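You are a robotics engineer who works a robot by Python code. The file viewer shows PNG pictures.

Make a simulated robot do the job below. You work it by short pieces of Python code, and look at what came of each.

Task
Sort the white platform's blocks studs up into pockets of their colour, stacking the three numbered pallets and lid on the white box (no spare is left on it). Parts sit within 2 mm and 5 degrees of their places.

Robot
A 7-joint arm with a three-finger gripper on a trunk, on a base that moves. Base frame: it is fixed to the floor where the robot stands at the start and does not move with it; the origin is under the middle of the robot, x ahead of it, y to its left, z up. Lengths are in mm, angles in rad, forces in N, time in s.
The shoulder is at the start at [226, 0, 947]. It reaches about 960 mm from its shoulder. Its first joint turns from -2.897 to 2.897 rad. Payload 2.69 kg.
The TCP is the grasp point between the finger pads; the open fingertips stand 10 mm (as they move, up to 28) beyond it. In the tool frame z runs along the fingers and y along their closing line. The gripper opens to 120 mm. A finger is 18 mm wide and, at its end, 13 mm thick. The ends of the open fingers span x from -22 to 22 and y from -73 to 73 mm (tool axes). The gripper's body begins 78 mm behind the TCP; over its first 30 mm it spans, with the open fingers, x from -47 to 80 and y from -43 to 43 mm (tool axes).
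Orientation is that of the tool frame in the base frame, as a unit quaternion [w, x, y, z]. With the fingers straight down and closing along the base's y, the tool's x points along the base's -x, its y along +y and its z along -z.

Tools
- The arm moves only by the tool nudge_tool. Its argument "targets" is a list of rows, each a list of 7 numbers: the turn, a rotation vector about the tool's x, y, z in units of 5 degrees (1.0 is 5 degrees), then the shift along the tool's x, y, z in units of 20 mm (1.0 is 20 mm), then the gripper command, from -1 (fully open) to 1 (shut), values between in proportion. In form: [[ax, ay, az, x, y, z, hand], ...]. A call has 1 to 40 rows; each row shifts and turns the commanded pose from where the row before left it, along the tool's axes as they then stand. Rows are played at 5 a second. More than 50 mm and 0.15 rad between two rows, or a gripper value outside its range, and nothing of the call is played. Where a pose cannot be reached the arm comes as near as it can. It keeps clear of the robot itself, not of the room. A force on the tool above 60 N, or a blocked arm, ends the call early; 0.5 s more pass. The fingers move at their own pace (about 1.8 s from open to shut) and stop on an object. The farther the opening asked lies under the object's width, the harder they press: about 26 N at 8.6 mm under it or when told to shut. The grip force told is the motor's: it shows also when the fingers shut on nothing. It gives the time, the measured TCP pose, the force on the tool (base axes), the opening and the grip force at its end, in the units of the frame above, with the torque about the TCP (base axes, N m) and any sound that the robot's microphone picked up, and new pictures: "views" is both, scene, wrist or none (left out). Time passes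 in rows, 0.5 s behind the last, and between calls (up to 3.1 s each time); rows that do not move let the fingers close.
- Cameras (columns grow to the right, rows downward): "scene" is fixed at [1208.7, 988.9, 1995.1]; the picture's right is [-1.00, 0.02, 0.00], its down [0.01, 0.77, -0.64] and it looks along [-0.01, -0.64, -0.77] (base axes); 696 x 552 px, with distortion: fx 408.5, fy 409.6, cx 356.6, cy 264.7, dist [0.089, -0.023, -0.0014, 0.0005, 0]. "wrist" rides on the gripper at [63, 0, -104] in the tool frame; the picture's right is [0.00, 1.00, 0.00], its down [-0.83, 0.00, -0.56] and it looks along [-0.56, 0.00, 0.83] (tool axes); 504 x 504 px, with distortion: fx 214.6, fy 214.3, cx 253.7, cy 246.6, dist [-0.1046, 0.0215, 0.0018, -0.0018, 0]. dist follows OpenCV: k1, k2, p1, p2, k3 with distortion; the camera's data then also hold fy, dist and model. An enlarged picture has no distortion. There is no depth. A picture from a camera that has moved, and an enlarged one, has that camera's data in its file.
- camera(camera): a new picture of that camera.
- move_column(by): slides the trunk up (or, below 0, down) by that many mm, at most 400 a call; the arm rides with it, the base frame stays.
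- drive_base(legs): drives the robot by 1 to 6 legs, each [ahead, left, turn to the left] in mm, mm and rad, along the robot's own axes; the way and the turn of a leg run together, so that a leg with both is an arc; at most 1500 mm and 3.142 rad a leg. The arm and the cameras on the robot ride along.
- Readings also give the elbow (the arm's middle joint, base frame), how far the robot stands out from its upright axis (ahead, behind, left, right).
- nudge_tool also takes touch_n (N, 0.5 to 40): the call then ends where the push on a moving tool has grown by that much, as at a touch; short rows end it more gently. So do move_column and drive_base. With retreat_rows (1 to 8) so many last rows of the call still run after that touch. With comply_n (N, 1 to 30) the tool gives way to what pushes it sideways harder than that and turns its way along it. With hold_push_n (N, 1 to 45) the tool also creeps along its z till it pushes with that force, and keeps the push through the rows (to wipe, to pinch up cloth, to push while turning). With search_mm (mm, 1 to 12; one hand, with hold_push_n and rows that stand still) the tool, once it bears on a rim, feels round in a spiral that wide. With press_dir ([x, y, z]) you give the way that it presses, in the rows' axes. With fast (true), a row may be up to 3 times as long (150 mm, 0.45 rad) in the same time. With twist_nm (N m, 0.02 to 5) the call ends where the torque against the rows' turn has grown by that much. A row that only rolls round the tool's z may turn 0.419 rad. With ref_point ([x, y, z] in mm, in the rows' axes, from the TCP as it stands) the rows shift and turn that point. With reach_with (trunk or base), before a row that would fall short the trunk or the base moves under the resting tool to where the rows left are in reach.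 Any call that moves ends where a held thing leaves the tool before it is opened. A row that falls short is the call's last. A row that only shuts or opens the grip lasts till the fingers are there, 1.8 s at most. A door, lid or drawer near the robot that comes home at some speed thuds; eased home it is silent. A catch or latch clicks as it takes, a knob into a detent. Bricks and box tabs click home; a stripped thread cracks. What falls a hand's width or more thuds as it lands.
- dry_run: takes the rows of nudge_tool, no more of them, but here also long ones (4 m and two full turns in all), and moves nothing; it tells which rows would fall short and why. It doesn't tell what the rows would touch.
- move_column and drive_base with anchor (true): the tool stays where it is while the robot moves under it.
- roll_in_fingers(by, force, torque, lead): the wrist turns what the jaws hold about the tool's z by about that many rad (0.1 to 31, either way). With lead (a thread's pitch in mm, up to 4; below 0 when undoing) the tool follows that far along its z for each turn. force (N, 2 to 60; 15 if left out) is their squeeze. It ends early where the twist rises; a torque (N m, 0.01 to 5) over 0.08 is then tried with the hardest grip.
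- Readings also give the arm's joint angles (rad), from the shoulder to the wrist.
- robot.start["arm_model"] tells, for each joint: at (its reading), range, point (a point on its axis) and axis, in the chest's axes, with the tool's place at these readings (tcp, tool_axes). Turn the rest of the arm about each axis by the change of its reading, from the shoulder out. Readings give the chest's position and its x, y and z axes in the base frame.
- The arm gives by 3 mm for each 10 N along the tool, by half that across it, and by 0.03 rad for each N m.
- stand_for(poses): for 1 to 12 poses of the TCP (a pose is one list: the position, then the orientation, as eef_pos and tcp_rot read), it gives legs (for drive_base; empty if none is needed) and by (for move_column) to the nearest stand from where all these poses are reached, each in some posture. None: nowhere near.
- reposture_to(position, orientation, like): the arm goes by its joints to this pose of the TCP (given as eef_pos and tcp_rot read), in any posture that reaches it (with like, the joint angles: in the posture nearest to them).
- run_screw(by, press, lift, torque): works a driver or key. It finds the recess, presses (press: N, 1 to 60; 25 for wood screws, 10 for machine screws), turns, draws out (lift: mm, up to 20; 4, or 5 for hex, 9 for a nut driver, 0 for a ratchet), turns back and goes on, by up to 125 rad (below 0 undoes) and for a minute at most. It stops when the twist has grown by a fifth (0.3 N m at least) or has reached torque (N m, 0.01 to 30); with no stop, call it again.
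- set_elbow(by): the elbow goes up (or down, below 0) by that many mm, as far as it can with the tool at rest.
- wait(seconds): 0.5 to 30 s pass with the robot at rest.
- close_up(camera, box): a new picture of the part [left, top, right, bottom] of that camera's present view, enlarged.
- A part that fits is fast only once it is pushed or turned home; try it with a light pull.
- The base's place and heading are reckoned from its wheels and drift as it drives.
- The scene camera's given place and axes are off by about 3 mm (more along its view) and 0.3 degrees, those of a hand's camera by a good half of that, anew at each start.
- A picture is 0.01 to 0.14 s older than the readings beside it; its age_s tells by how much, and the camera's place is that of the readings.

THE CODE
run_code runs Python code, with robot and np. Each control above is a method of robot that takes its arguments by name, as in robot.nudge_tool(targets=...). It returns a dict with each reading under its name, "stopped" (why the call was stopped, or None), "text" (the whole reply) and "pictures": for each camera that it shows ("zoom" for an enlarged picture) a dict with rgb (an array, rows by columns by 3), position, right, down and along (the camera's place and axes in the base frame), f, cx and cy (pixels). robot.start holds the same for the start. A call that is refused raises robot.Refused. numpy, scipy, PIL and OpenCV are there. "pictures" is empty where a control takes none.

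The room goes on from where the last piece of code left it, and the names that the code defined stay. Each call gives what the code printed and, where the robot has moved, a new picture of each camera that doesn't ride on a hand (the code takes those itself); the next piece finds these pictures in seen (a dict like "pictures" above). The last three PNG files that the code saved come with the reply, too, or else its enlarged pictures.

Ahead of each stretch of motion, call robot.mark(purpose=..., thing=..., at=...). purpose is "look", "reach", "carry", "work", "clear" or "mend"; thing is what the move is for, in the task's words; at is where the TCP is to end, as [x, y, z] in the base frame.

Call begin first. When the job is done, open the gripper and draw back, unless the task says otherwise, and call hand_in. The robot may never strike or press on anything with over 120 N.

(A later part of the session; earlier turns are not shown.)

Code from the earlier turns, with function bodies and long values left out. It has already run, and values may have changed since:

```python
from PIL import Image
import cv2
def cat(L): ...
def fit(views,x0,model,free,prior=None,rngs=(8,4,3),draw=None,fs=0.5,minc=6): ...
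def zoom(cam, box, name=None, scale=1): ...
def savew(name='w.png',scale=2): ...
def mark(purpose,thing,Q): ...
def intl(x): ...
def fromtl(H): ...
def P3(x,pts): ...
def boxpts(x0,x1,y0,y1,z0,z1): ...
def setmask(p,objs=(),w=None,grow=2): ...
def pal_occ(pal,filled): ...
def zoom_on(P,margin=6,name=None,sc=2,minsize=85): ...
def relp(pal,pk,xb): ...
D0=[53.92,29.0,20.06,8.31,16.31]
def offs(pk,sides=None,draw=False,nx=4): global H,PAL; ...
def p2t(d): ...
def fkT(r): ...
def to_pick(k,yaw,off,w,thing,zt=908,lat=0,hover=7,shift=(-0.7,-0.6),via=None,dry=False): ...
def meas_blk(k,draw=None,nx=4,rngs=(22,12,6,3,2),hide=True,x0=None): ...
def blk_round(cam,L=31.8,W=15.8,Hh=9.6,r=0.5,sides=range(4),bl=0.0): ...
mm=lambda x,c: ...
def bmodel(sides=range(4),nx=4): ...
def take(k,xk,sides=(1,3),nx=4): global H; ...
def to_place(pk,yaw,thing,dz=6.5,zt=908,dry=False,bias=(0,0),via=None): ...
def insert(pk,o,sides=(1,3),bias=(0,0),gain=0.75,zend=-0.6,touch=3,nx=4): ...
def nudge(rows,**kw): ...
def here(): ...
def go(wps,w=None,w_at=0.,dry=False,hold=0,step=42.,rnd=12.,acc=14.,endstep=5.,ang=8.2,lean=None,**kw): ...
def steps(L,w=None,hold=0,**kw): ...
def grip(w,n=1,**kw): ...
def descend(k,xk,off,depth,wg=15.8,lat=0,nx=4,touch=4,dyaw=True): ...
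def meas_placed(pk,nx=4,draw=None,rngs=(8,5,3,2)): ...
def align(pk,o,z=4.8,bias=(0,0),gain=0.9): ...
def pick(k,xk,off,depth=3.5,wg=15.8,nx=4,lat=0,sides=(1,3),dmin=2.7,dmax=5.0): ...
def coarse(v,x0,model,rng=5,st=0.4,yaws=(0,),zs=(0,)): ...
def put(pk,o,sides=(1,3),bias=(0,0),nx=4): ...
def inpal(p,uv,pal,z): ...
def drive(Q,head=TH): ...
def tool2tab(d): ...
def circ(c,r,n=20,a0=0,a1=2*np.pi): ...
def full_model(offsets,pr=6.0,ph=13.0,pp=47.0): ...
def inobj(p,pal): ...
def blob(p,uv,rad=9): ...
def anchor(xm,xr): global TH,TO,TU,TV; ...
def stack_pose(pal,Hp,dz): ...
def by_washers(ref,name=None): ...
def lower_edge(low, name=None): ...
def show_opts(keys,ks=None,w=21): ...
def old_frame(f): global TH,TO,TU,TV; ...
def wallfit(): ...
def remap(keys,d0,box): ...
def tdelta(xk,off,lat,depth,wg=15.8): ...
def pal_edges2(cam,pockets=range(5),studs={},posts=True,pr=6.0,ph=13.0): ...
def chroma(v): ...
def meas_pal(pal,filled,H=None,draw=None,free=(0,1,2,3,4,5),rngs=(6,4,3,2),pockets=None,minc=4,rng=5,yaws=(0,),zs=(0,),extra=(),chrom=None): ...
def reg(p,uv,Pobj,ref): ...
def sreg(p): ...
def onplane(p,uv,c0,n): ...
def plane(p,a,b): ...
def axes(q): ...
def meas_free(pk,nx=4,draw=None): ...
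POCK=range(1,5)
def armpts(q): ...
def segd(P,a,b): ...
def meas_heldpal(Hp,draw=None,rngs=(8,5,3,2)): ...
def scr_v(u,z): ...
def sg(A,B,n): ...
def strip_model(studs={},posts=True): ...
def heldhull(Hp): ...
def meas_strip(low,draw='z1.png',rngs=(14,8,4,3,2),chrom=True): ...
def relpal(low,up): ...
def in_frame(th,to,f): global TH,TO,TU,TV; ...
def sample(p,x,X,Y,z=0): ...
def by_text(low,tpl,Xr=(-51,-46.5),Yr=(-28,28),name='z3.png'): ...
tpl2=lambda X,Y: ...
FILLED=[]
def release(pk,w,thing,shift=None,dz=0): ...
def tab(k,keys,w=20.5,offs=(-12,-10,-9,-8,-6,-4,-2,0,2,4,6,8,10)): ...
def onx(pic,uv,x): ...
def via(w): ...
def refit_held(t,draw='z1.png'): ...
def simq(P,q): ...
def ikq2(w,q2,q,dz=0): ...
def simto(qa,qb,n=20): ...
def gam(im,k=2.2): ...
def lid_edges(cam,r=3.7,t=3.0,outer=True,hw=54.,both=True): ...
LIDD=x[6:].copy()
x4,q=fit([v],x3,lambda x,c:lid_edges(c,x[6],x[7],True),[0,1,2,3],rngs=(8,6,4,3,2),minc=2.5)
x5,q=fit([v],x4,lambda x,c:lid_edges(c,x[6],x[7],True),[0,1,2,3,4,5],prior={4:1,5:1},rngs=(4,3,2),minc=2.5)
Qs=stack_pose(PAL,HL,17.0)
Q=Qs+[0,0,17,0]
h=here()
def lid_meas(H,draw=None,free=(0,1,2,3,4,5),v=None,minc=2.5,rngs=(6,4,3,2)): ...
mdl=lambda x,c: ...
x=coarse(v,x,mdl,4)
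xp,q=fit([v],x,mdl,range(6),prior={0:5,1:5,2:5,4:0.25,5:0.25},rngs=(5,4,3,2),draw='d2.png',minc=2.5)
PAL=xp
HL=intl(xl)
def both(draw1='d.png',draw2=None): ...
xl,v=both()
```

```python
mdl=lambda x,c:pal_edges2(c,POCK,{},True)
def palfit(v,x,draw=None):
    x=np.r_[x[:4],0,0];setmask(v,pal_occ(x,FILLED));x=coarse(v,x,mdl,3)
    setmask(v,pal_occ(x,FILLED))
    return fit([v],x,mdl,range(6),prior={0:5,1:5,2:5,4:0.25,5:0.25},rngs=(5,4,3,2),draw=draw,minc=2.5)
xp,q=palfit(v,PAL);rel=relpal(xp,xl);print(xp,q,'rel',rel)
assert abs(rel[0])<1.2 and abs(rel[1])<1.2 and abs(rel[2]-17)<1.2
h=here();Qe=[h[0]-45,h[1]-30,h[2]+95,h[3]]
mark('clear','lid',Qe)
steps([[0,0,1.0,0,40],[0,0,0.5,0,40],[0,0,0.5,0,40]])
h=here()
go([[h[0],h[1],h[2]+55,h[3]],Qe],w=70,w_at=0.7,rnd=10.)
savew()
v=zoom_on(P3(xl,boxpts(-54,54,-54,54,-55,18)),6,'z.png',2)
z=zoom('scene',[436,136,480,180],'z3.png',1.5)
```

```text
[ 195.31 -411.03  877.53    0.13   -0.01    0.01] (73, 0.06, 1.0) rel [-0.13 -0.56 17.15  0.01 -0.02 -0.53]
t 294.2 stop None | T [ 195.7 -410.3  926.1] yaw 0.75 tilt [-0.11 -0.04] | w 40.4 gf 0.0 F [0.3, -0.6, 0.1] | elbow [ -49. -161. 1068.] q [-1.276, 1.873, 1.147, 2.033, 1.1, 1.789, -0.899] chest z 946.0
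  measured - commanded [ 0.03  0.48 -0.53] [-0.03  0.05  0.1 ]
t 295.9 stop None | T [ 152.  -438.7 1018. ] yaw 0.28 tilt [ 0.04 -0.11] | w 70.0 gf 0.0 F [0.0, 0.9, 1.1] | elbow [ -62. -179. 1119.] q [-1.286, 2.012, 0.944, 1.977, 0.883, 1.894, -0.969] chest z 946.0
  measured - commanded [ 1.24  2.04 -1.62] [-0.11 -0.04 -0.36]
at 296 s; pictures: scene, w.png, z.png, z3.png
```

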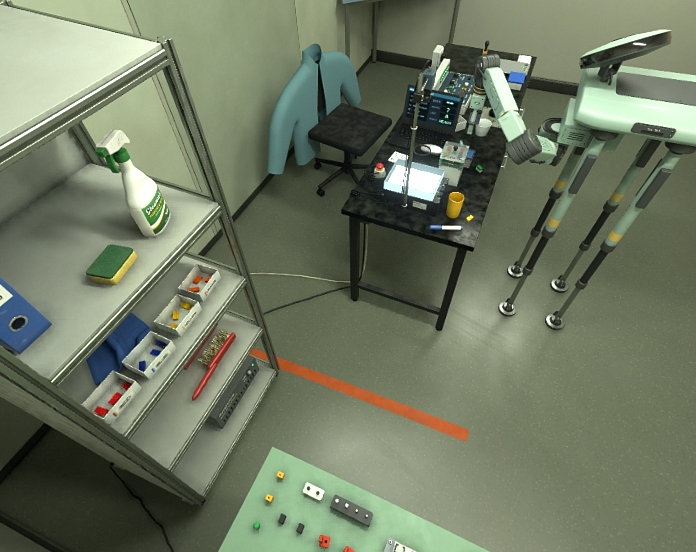

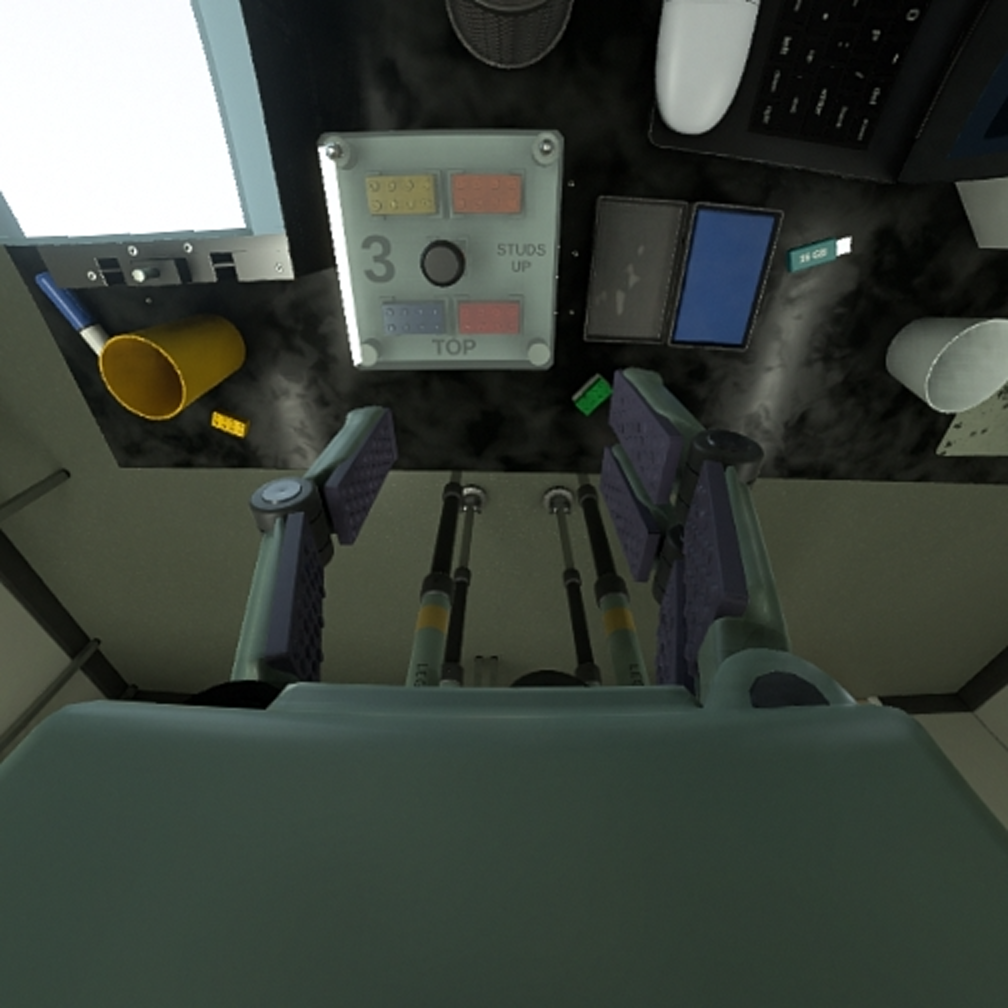

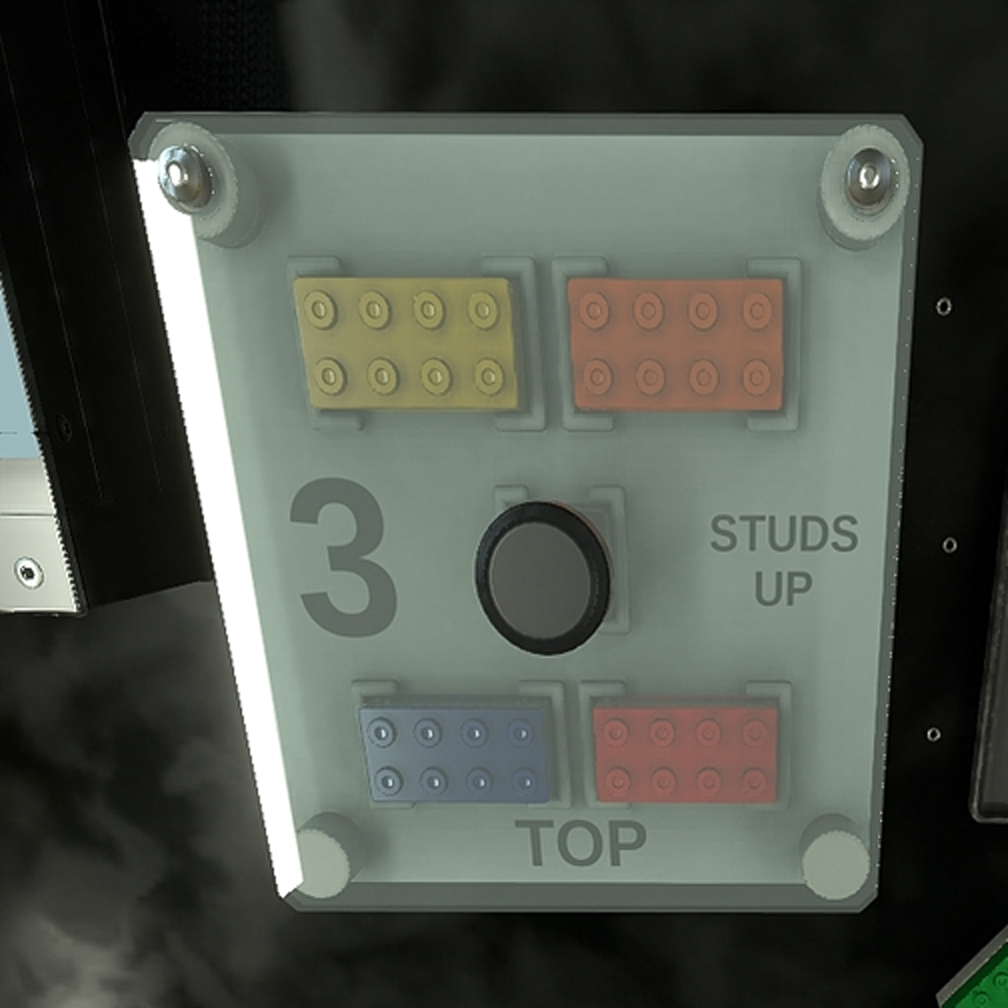

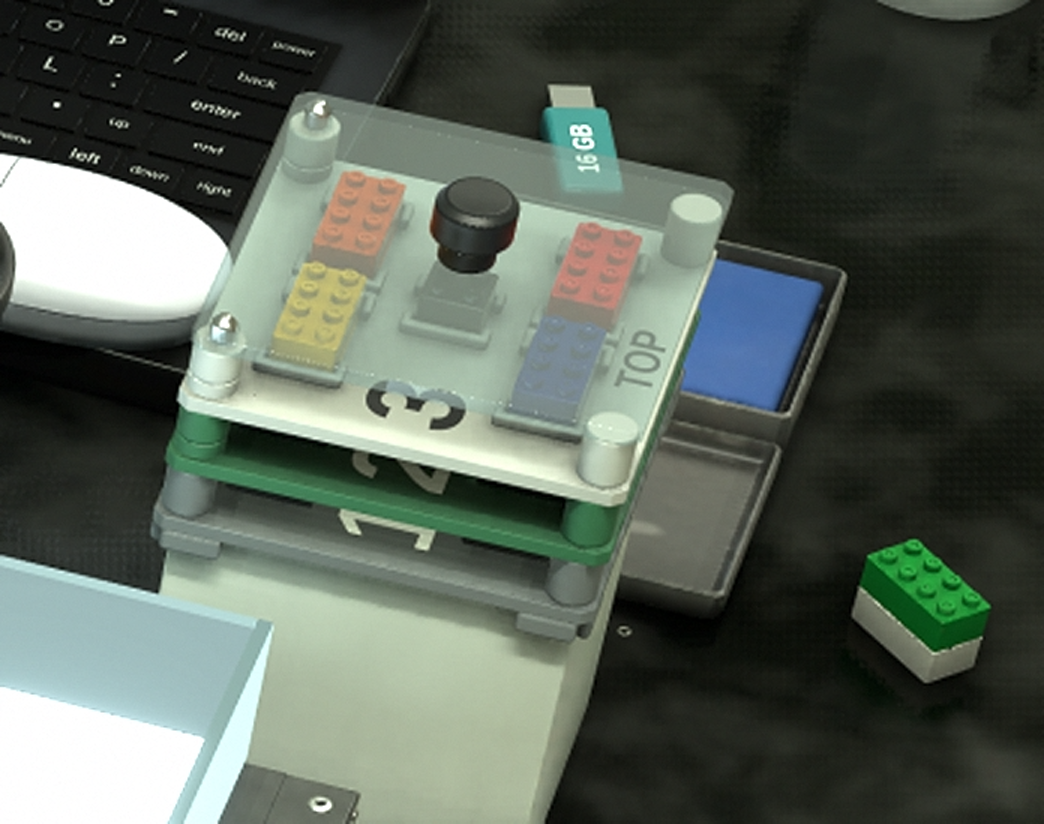

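```python
xp,q=palfit(v,xp);print(xp,q)
def lid_edges2(c):
    hw=54.
    return cat([lid_edges(c,*LIDD,False,both=False),sg((hw,-45,0),(hw,45,0),30),sg((-hw,-45,0),(-hw,45,0),30),sg((-45,hw,0),(45,hw,0),30),sg((-45,-hw,0),(45,-hw,0),30)])
setmask(v,[],grow=0)
x0=np.r_[xp[:2],xp[2]+17,xp[3],0,0]
xl,q=fit([v],x0,lambda x,c:lid_edges2(c),range(6),prior={4:.5,5:.5},rngs=(4,3,2),minc=2.5);print(q,'lid on pallet 3',relpal(xp,xl))
z=zoom('scene',[345,130,505,257],'z3.png',2)
a=robot.start['pictures']['scene']['rgb'];b=robot.camera(camera='scene')['pictures']['scene']['rgb']
cr=lambda im:cv2.resize(im[30:260,330:550],None,fx=4,fy=4,interpolation=cv2.INTER_CUBIC)
Image.fromarray(np.concatenate([cr(a),cr(b)],1)).save('cmp.png')
z=zoom('scene',[378,155,452,214],'z4.png',1.5)
```

```text
[ 196.78 -410.68  876.69    0.01    0.2     2.79] (125, 0.06, 0.99)
(128, 0.21, 0.96) lid on pallet 3 [-1.22 -0.59 18.5   0.67 -1.92  0.62]
at 296 s; pictures: z3.png, cmp.png, z4.png
```

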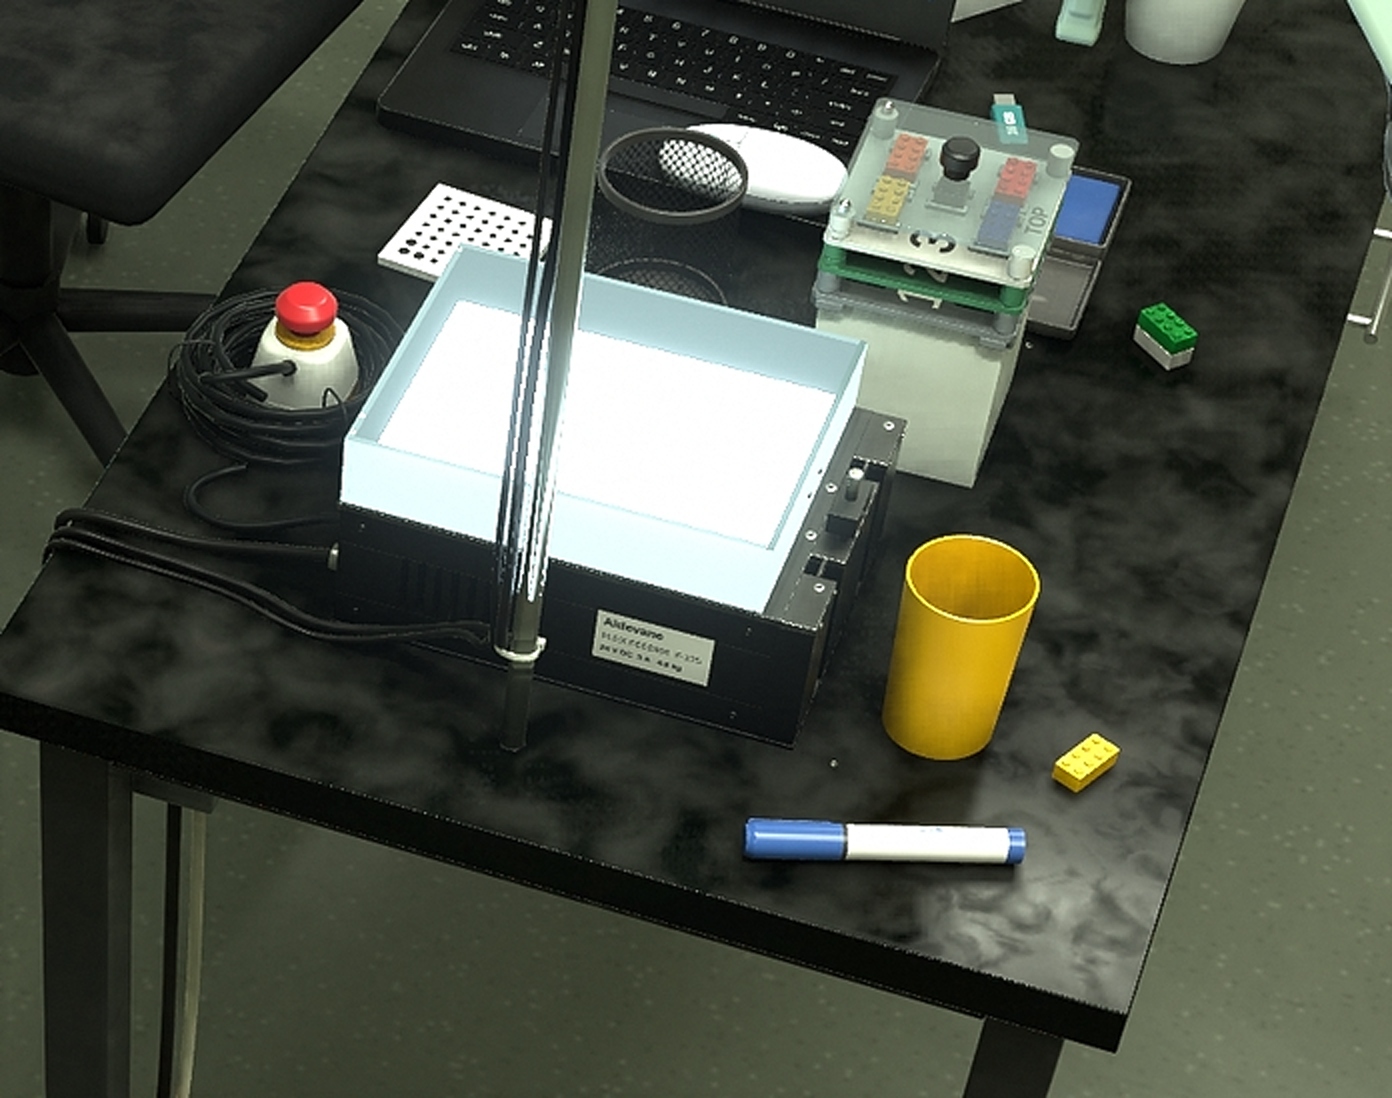

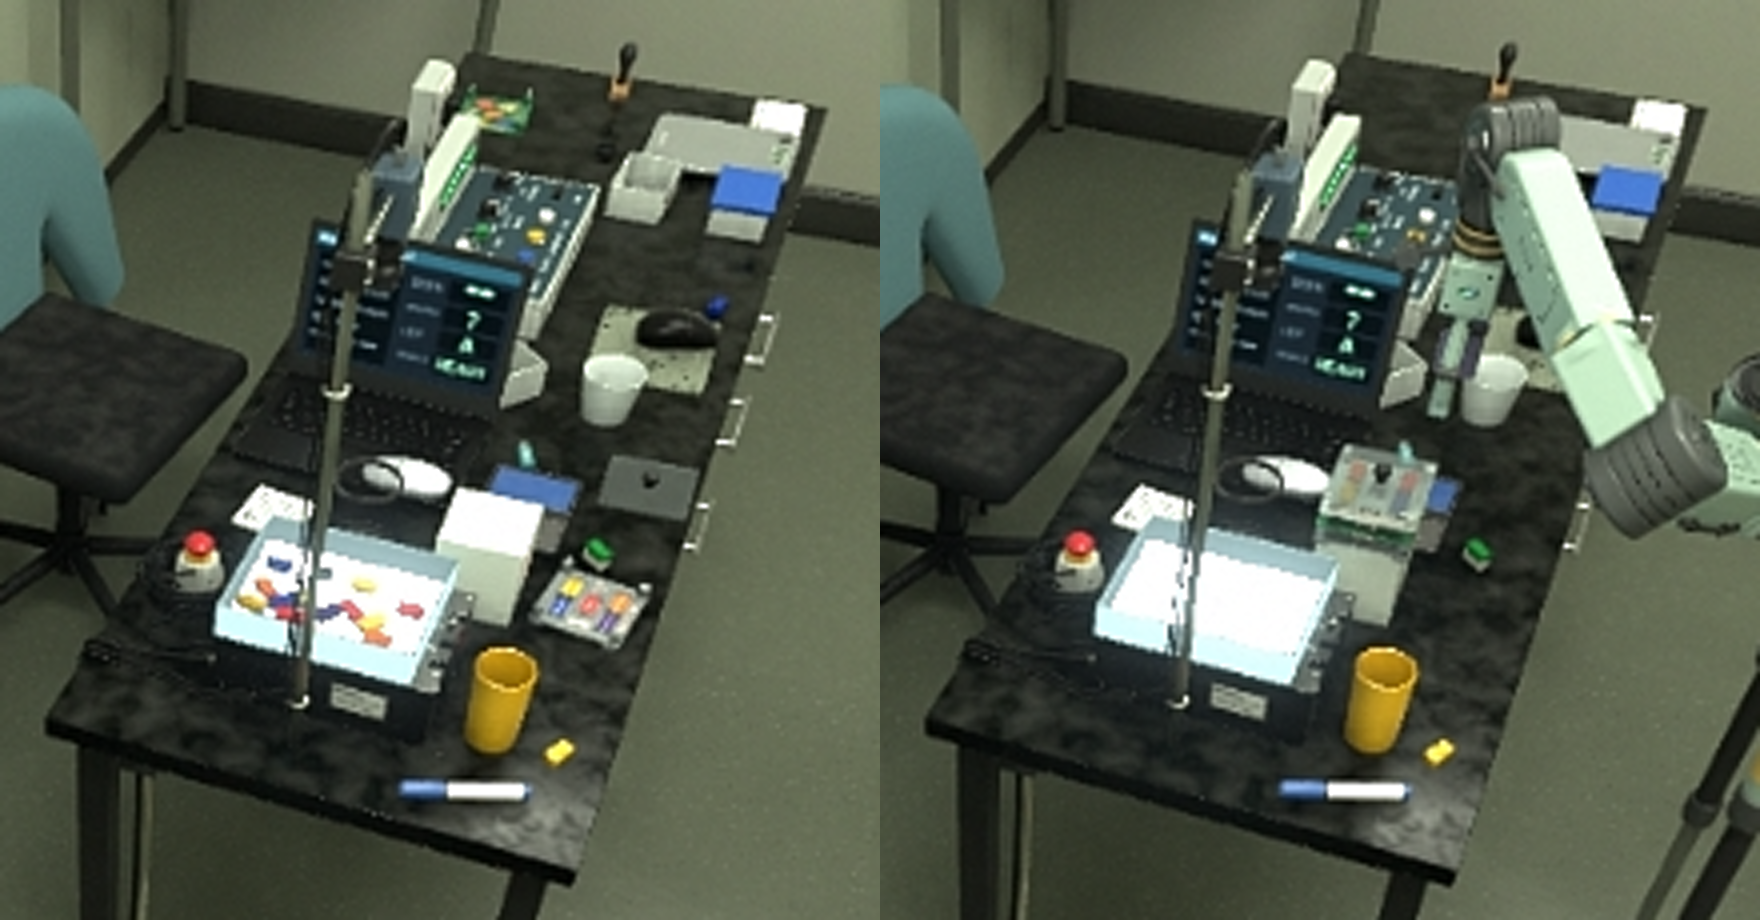

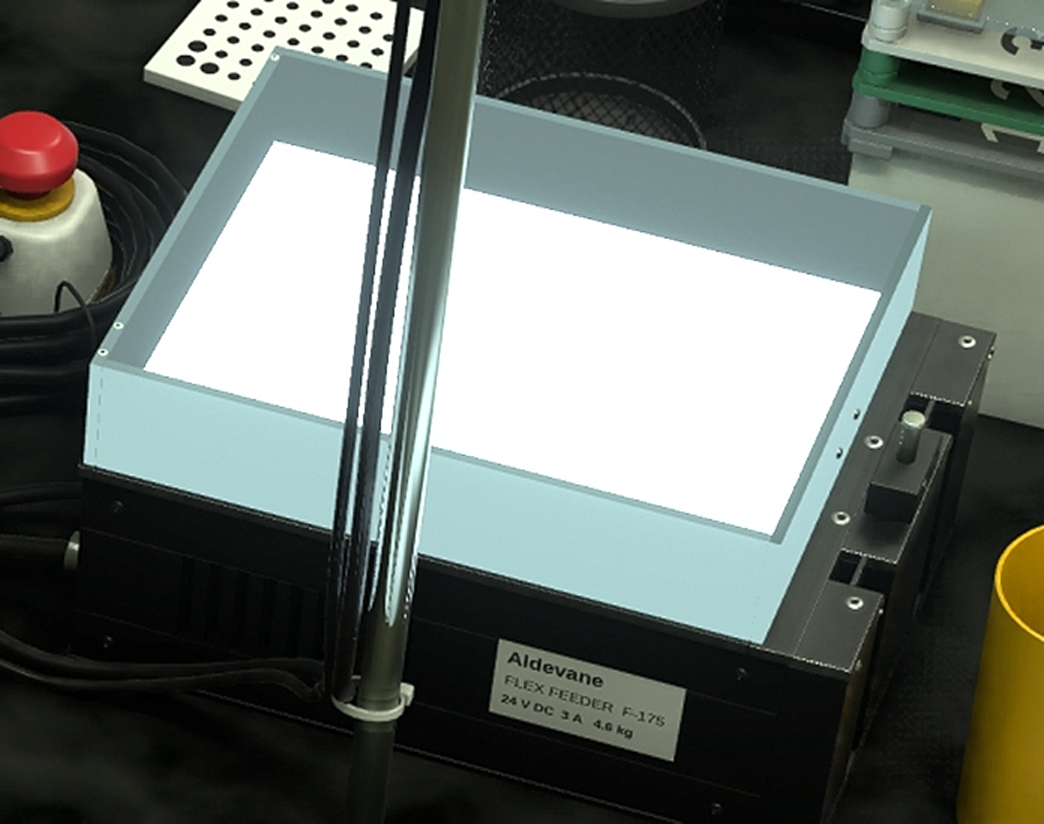

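```python
def pm(x,c):
    hw=D0[0]
    return cat([sg((hw,-34,0),(hw,34,0),30),sg((-hw,-34,0),(-hw,34,0),30),sg((-34,hw,0),(34,hw,0),30),sg((-34,-hw,0),(34,-hw,0),30)]+[circ((47*a,47*b,13),6,20) for a in(-1,1) for b in(-1,1)])
setmask(v,[],grow=0)
best=None
for z0 in (877.5,878.5,879.5):
    x=coarse(v,np.r_[195.3,-411,z0,0.2,0,0],pm,3,0.2,yaws=(-.5,0,.5))
    x,q=fit([v],x,pm,[0,1,2,3],rngs=(3,2,2),minc=2.5);print(x,q)
xp,q=fit([v],x,pm,range(6),prior={4:.5,5:.5},rngs=(3,2,2),minc=2.5,draw='d.png');print('pallet 3',xp,q)
xl,q=fit([v],np.r_[xp[:2],xp[2]+17,xp[3:]],lambda x,c:lid_edges2(c),range(6),prior={4:.5,5:.5},rngs=(4,3,2),minc=2.5,draw='d2.png');print('lid',xl,q,'on pallet 3',relpal(xp,xl))
```

```text
[ 196.26 -410.68  877.41    0.16    0.      0.  ] (169, 0.11, 1.0)
[ 196.26 -410.68  877.41    0.16    0.      0.  ] (169, 0.11, 1.0)
[ 195.83 -412.65  880.24    0.15    0.      0.  ] (98, 0.09, 0.96)
pallet 3 [ 195.99 -412.44  881.64    0.01    0.3     2.41] (114, 0.08, 0.96)
lid [ 195.24 -412.37  898.01    0.08   -0.68   -0.06] (87, 0.08, 0.95) on pallet 3 [-1.42 -0.12 16.33  0.06 -2.65 -0.03]
at 296 s; pictures: d.png, d2.png
```

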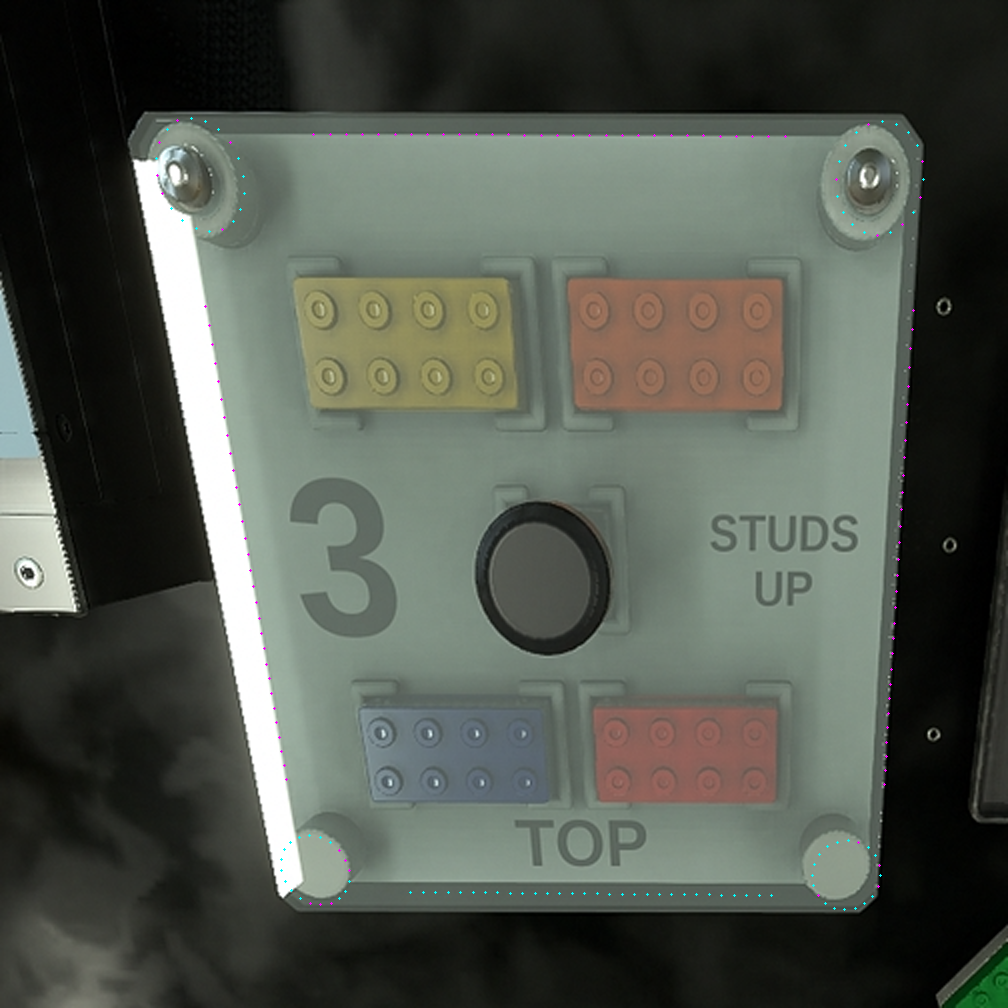

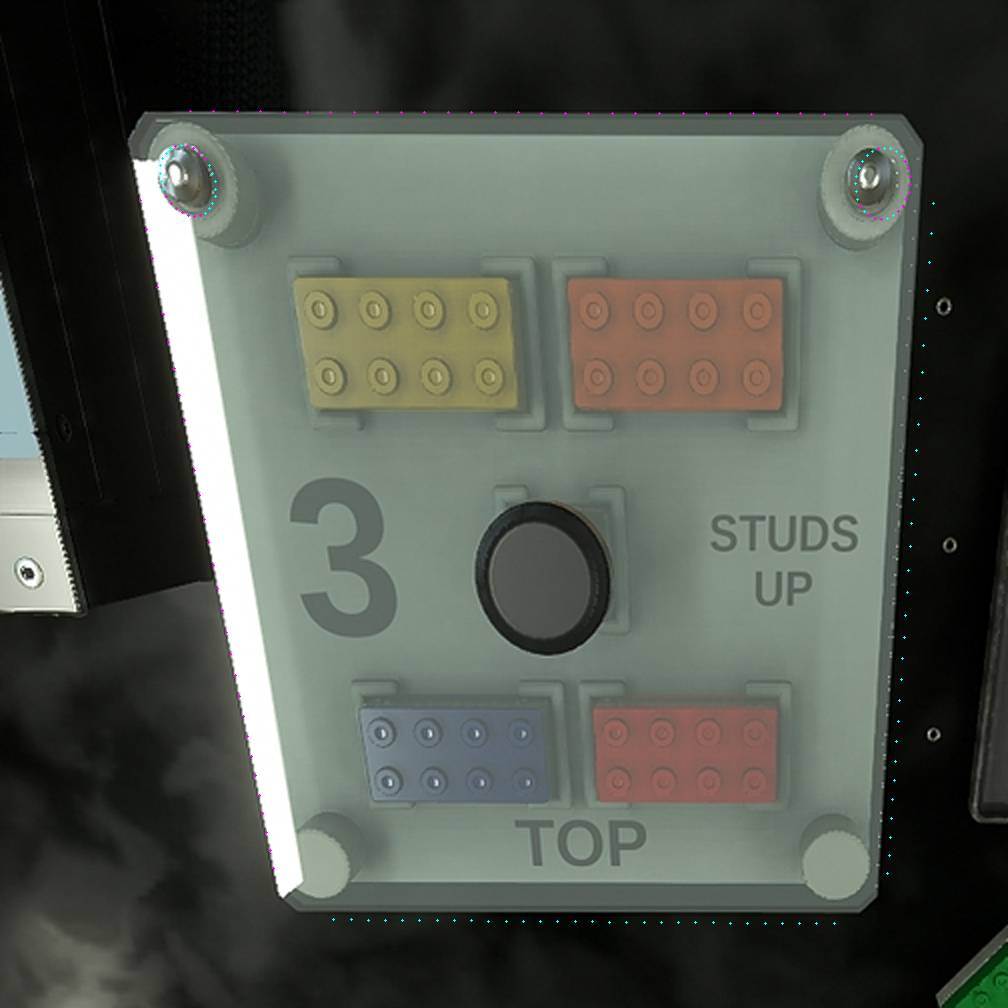

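```python
xp,q=fit([v],np.r_[196.26,-410.68,877.41,.16,0,0],pm,range(6),prior={4:.5,5:.5},rngs=(3,2,2),minc=2.5,draw='d.png');print('pallet 3',xp,q)
xl,q=fit([v],np.r_[xp[:2],xp[2]+17,xp[3:]],lambda x,c:lid_edges2(c),range(6),prior={4:.5,5:.5},rngs=(4,3,2),minc=2.5,draw='d2.png');print('lid',xl,q,'on pallet 3',relpal(xp,xl))
```

```text
pallet 3 [ 196.29 -410.69  877.39    0.15    0.12    0.16] (171, 0.12, 1.0)
lid [ 195.82 -411.1   894.23    0.23   -0.08   -0.34] (171, 0.12, 0.99) on pallet 3 [-0.53 -0.39 16.84  0.08 -0.54 -0.01]
at 296 s; pictures: d.png, d2.png
```

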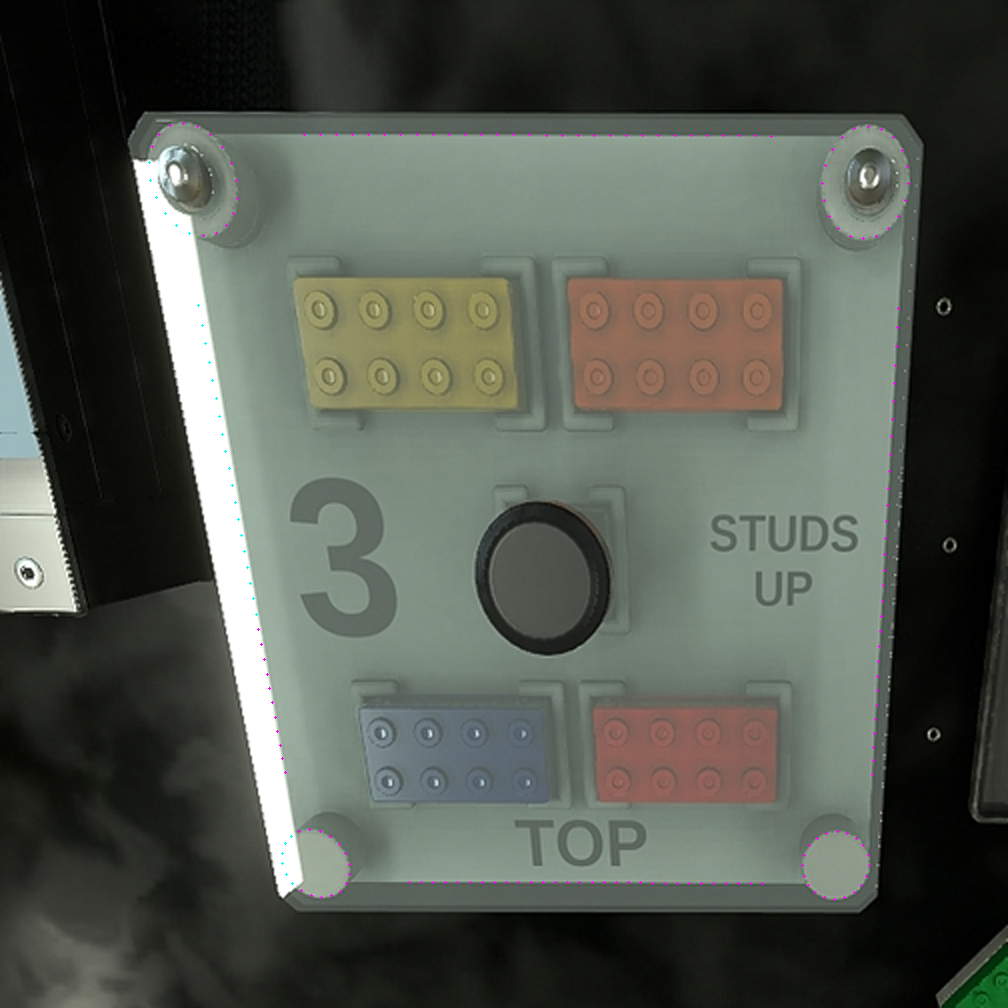

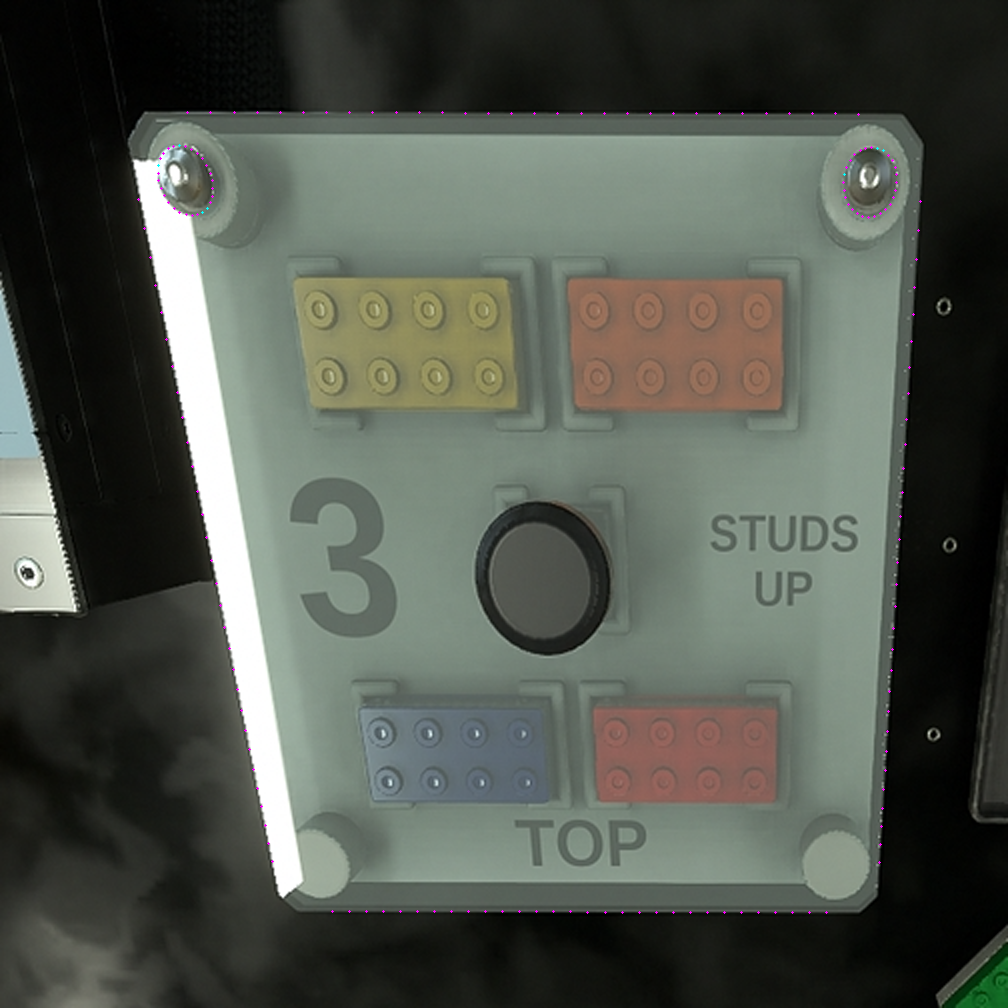

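Request:
hand_in()

```text
Handed in.
```

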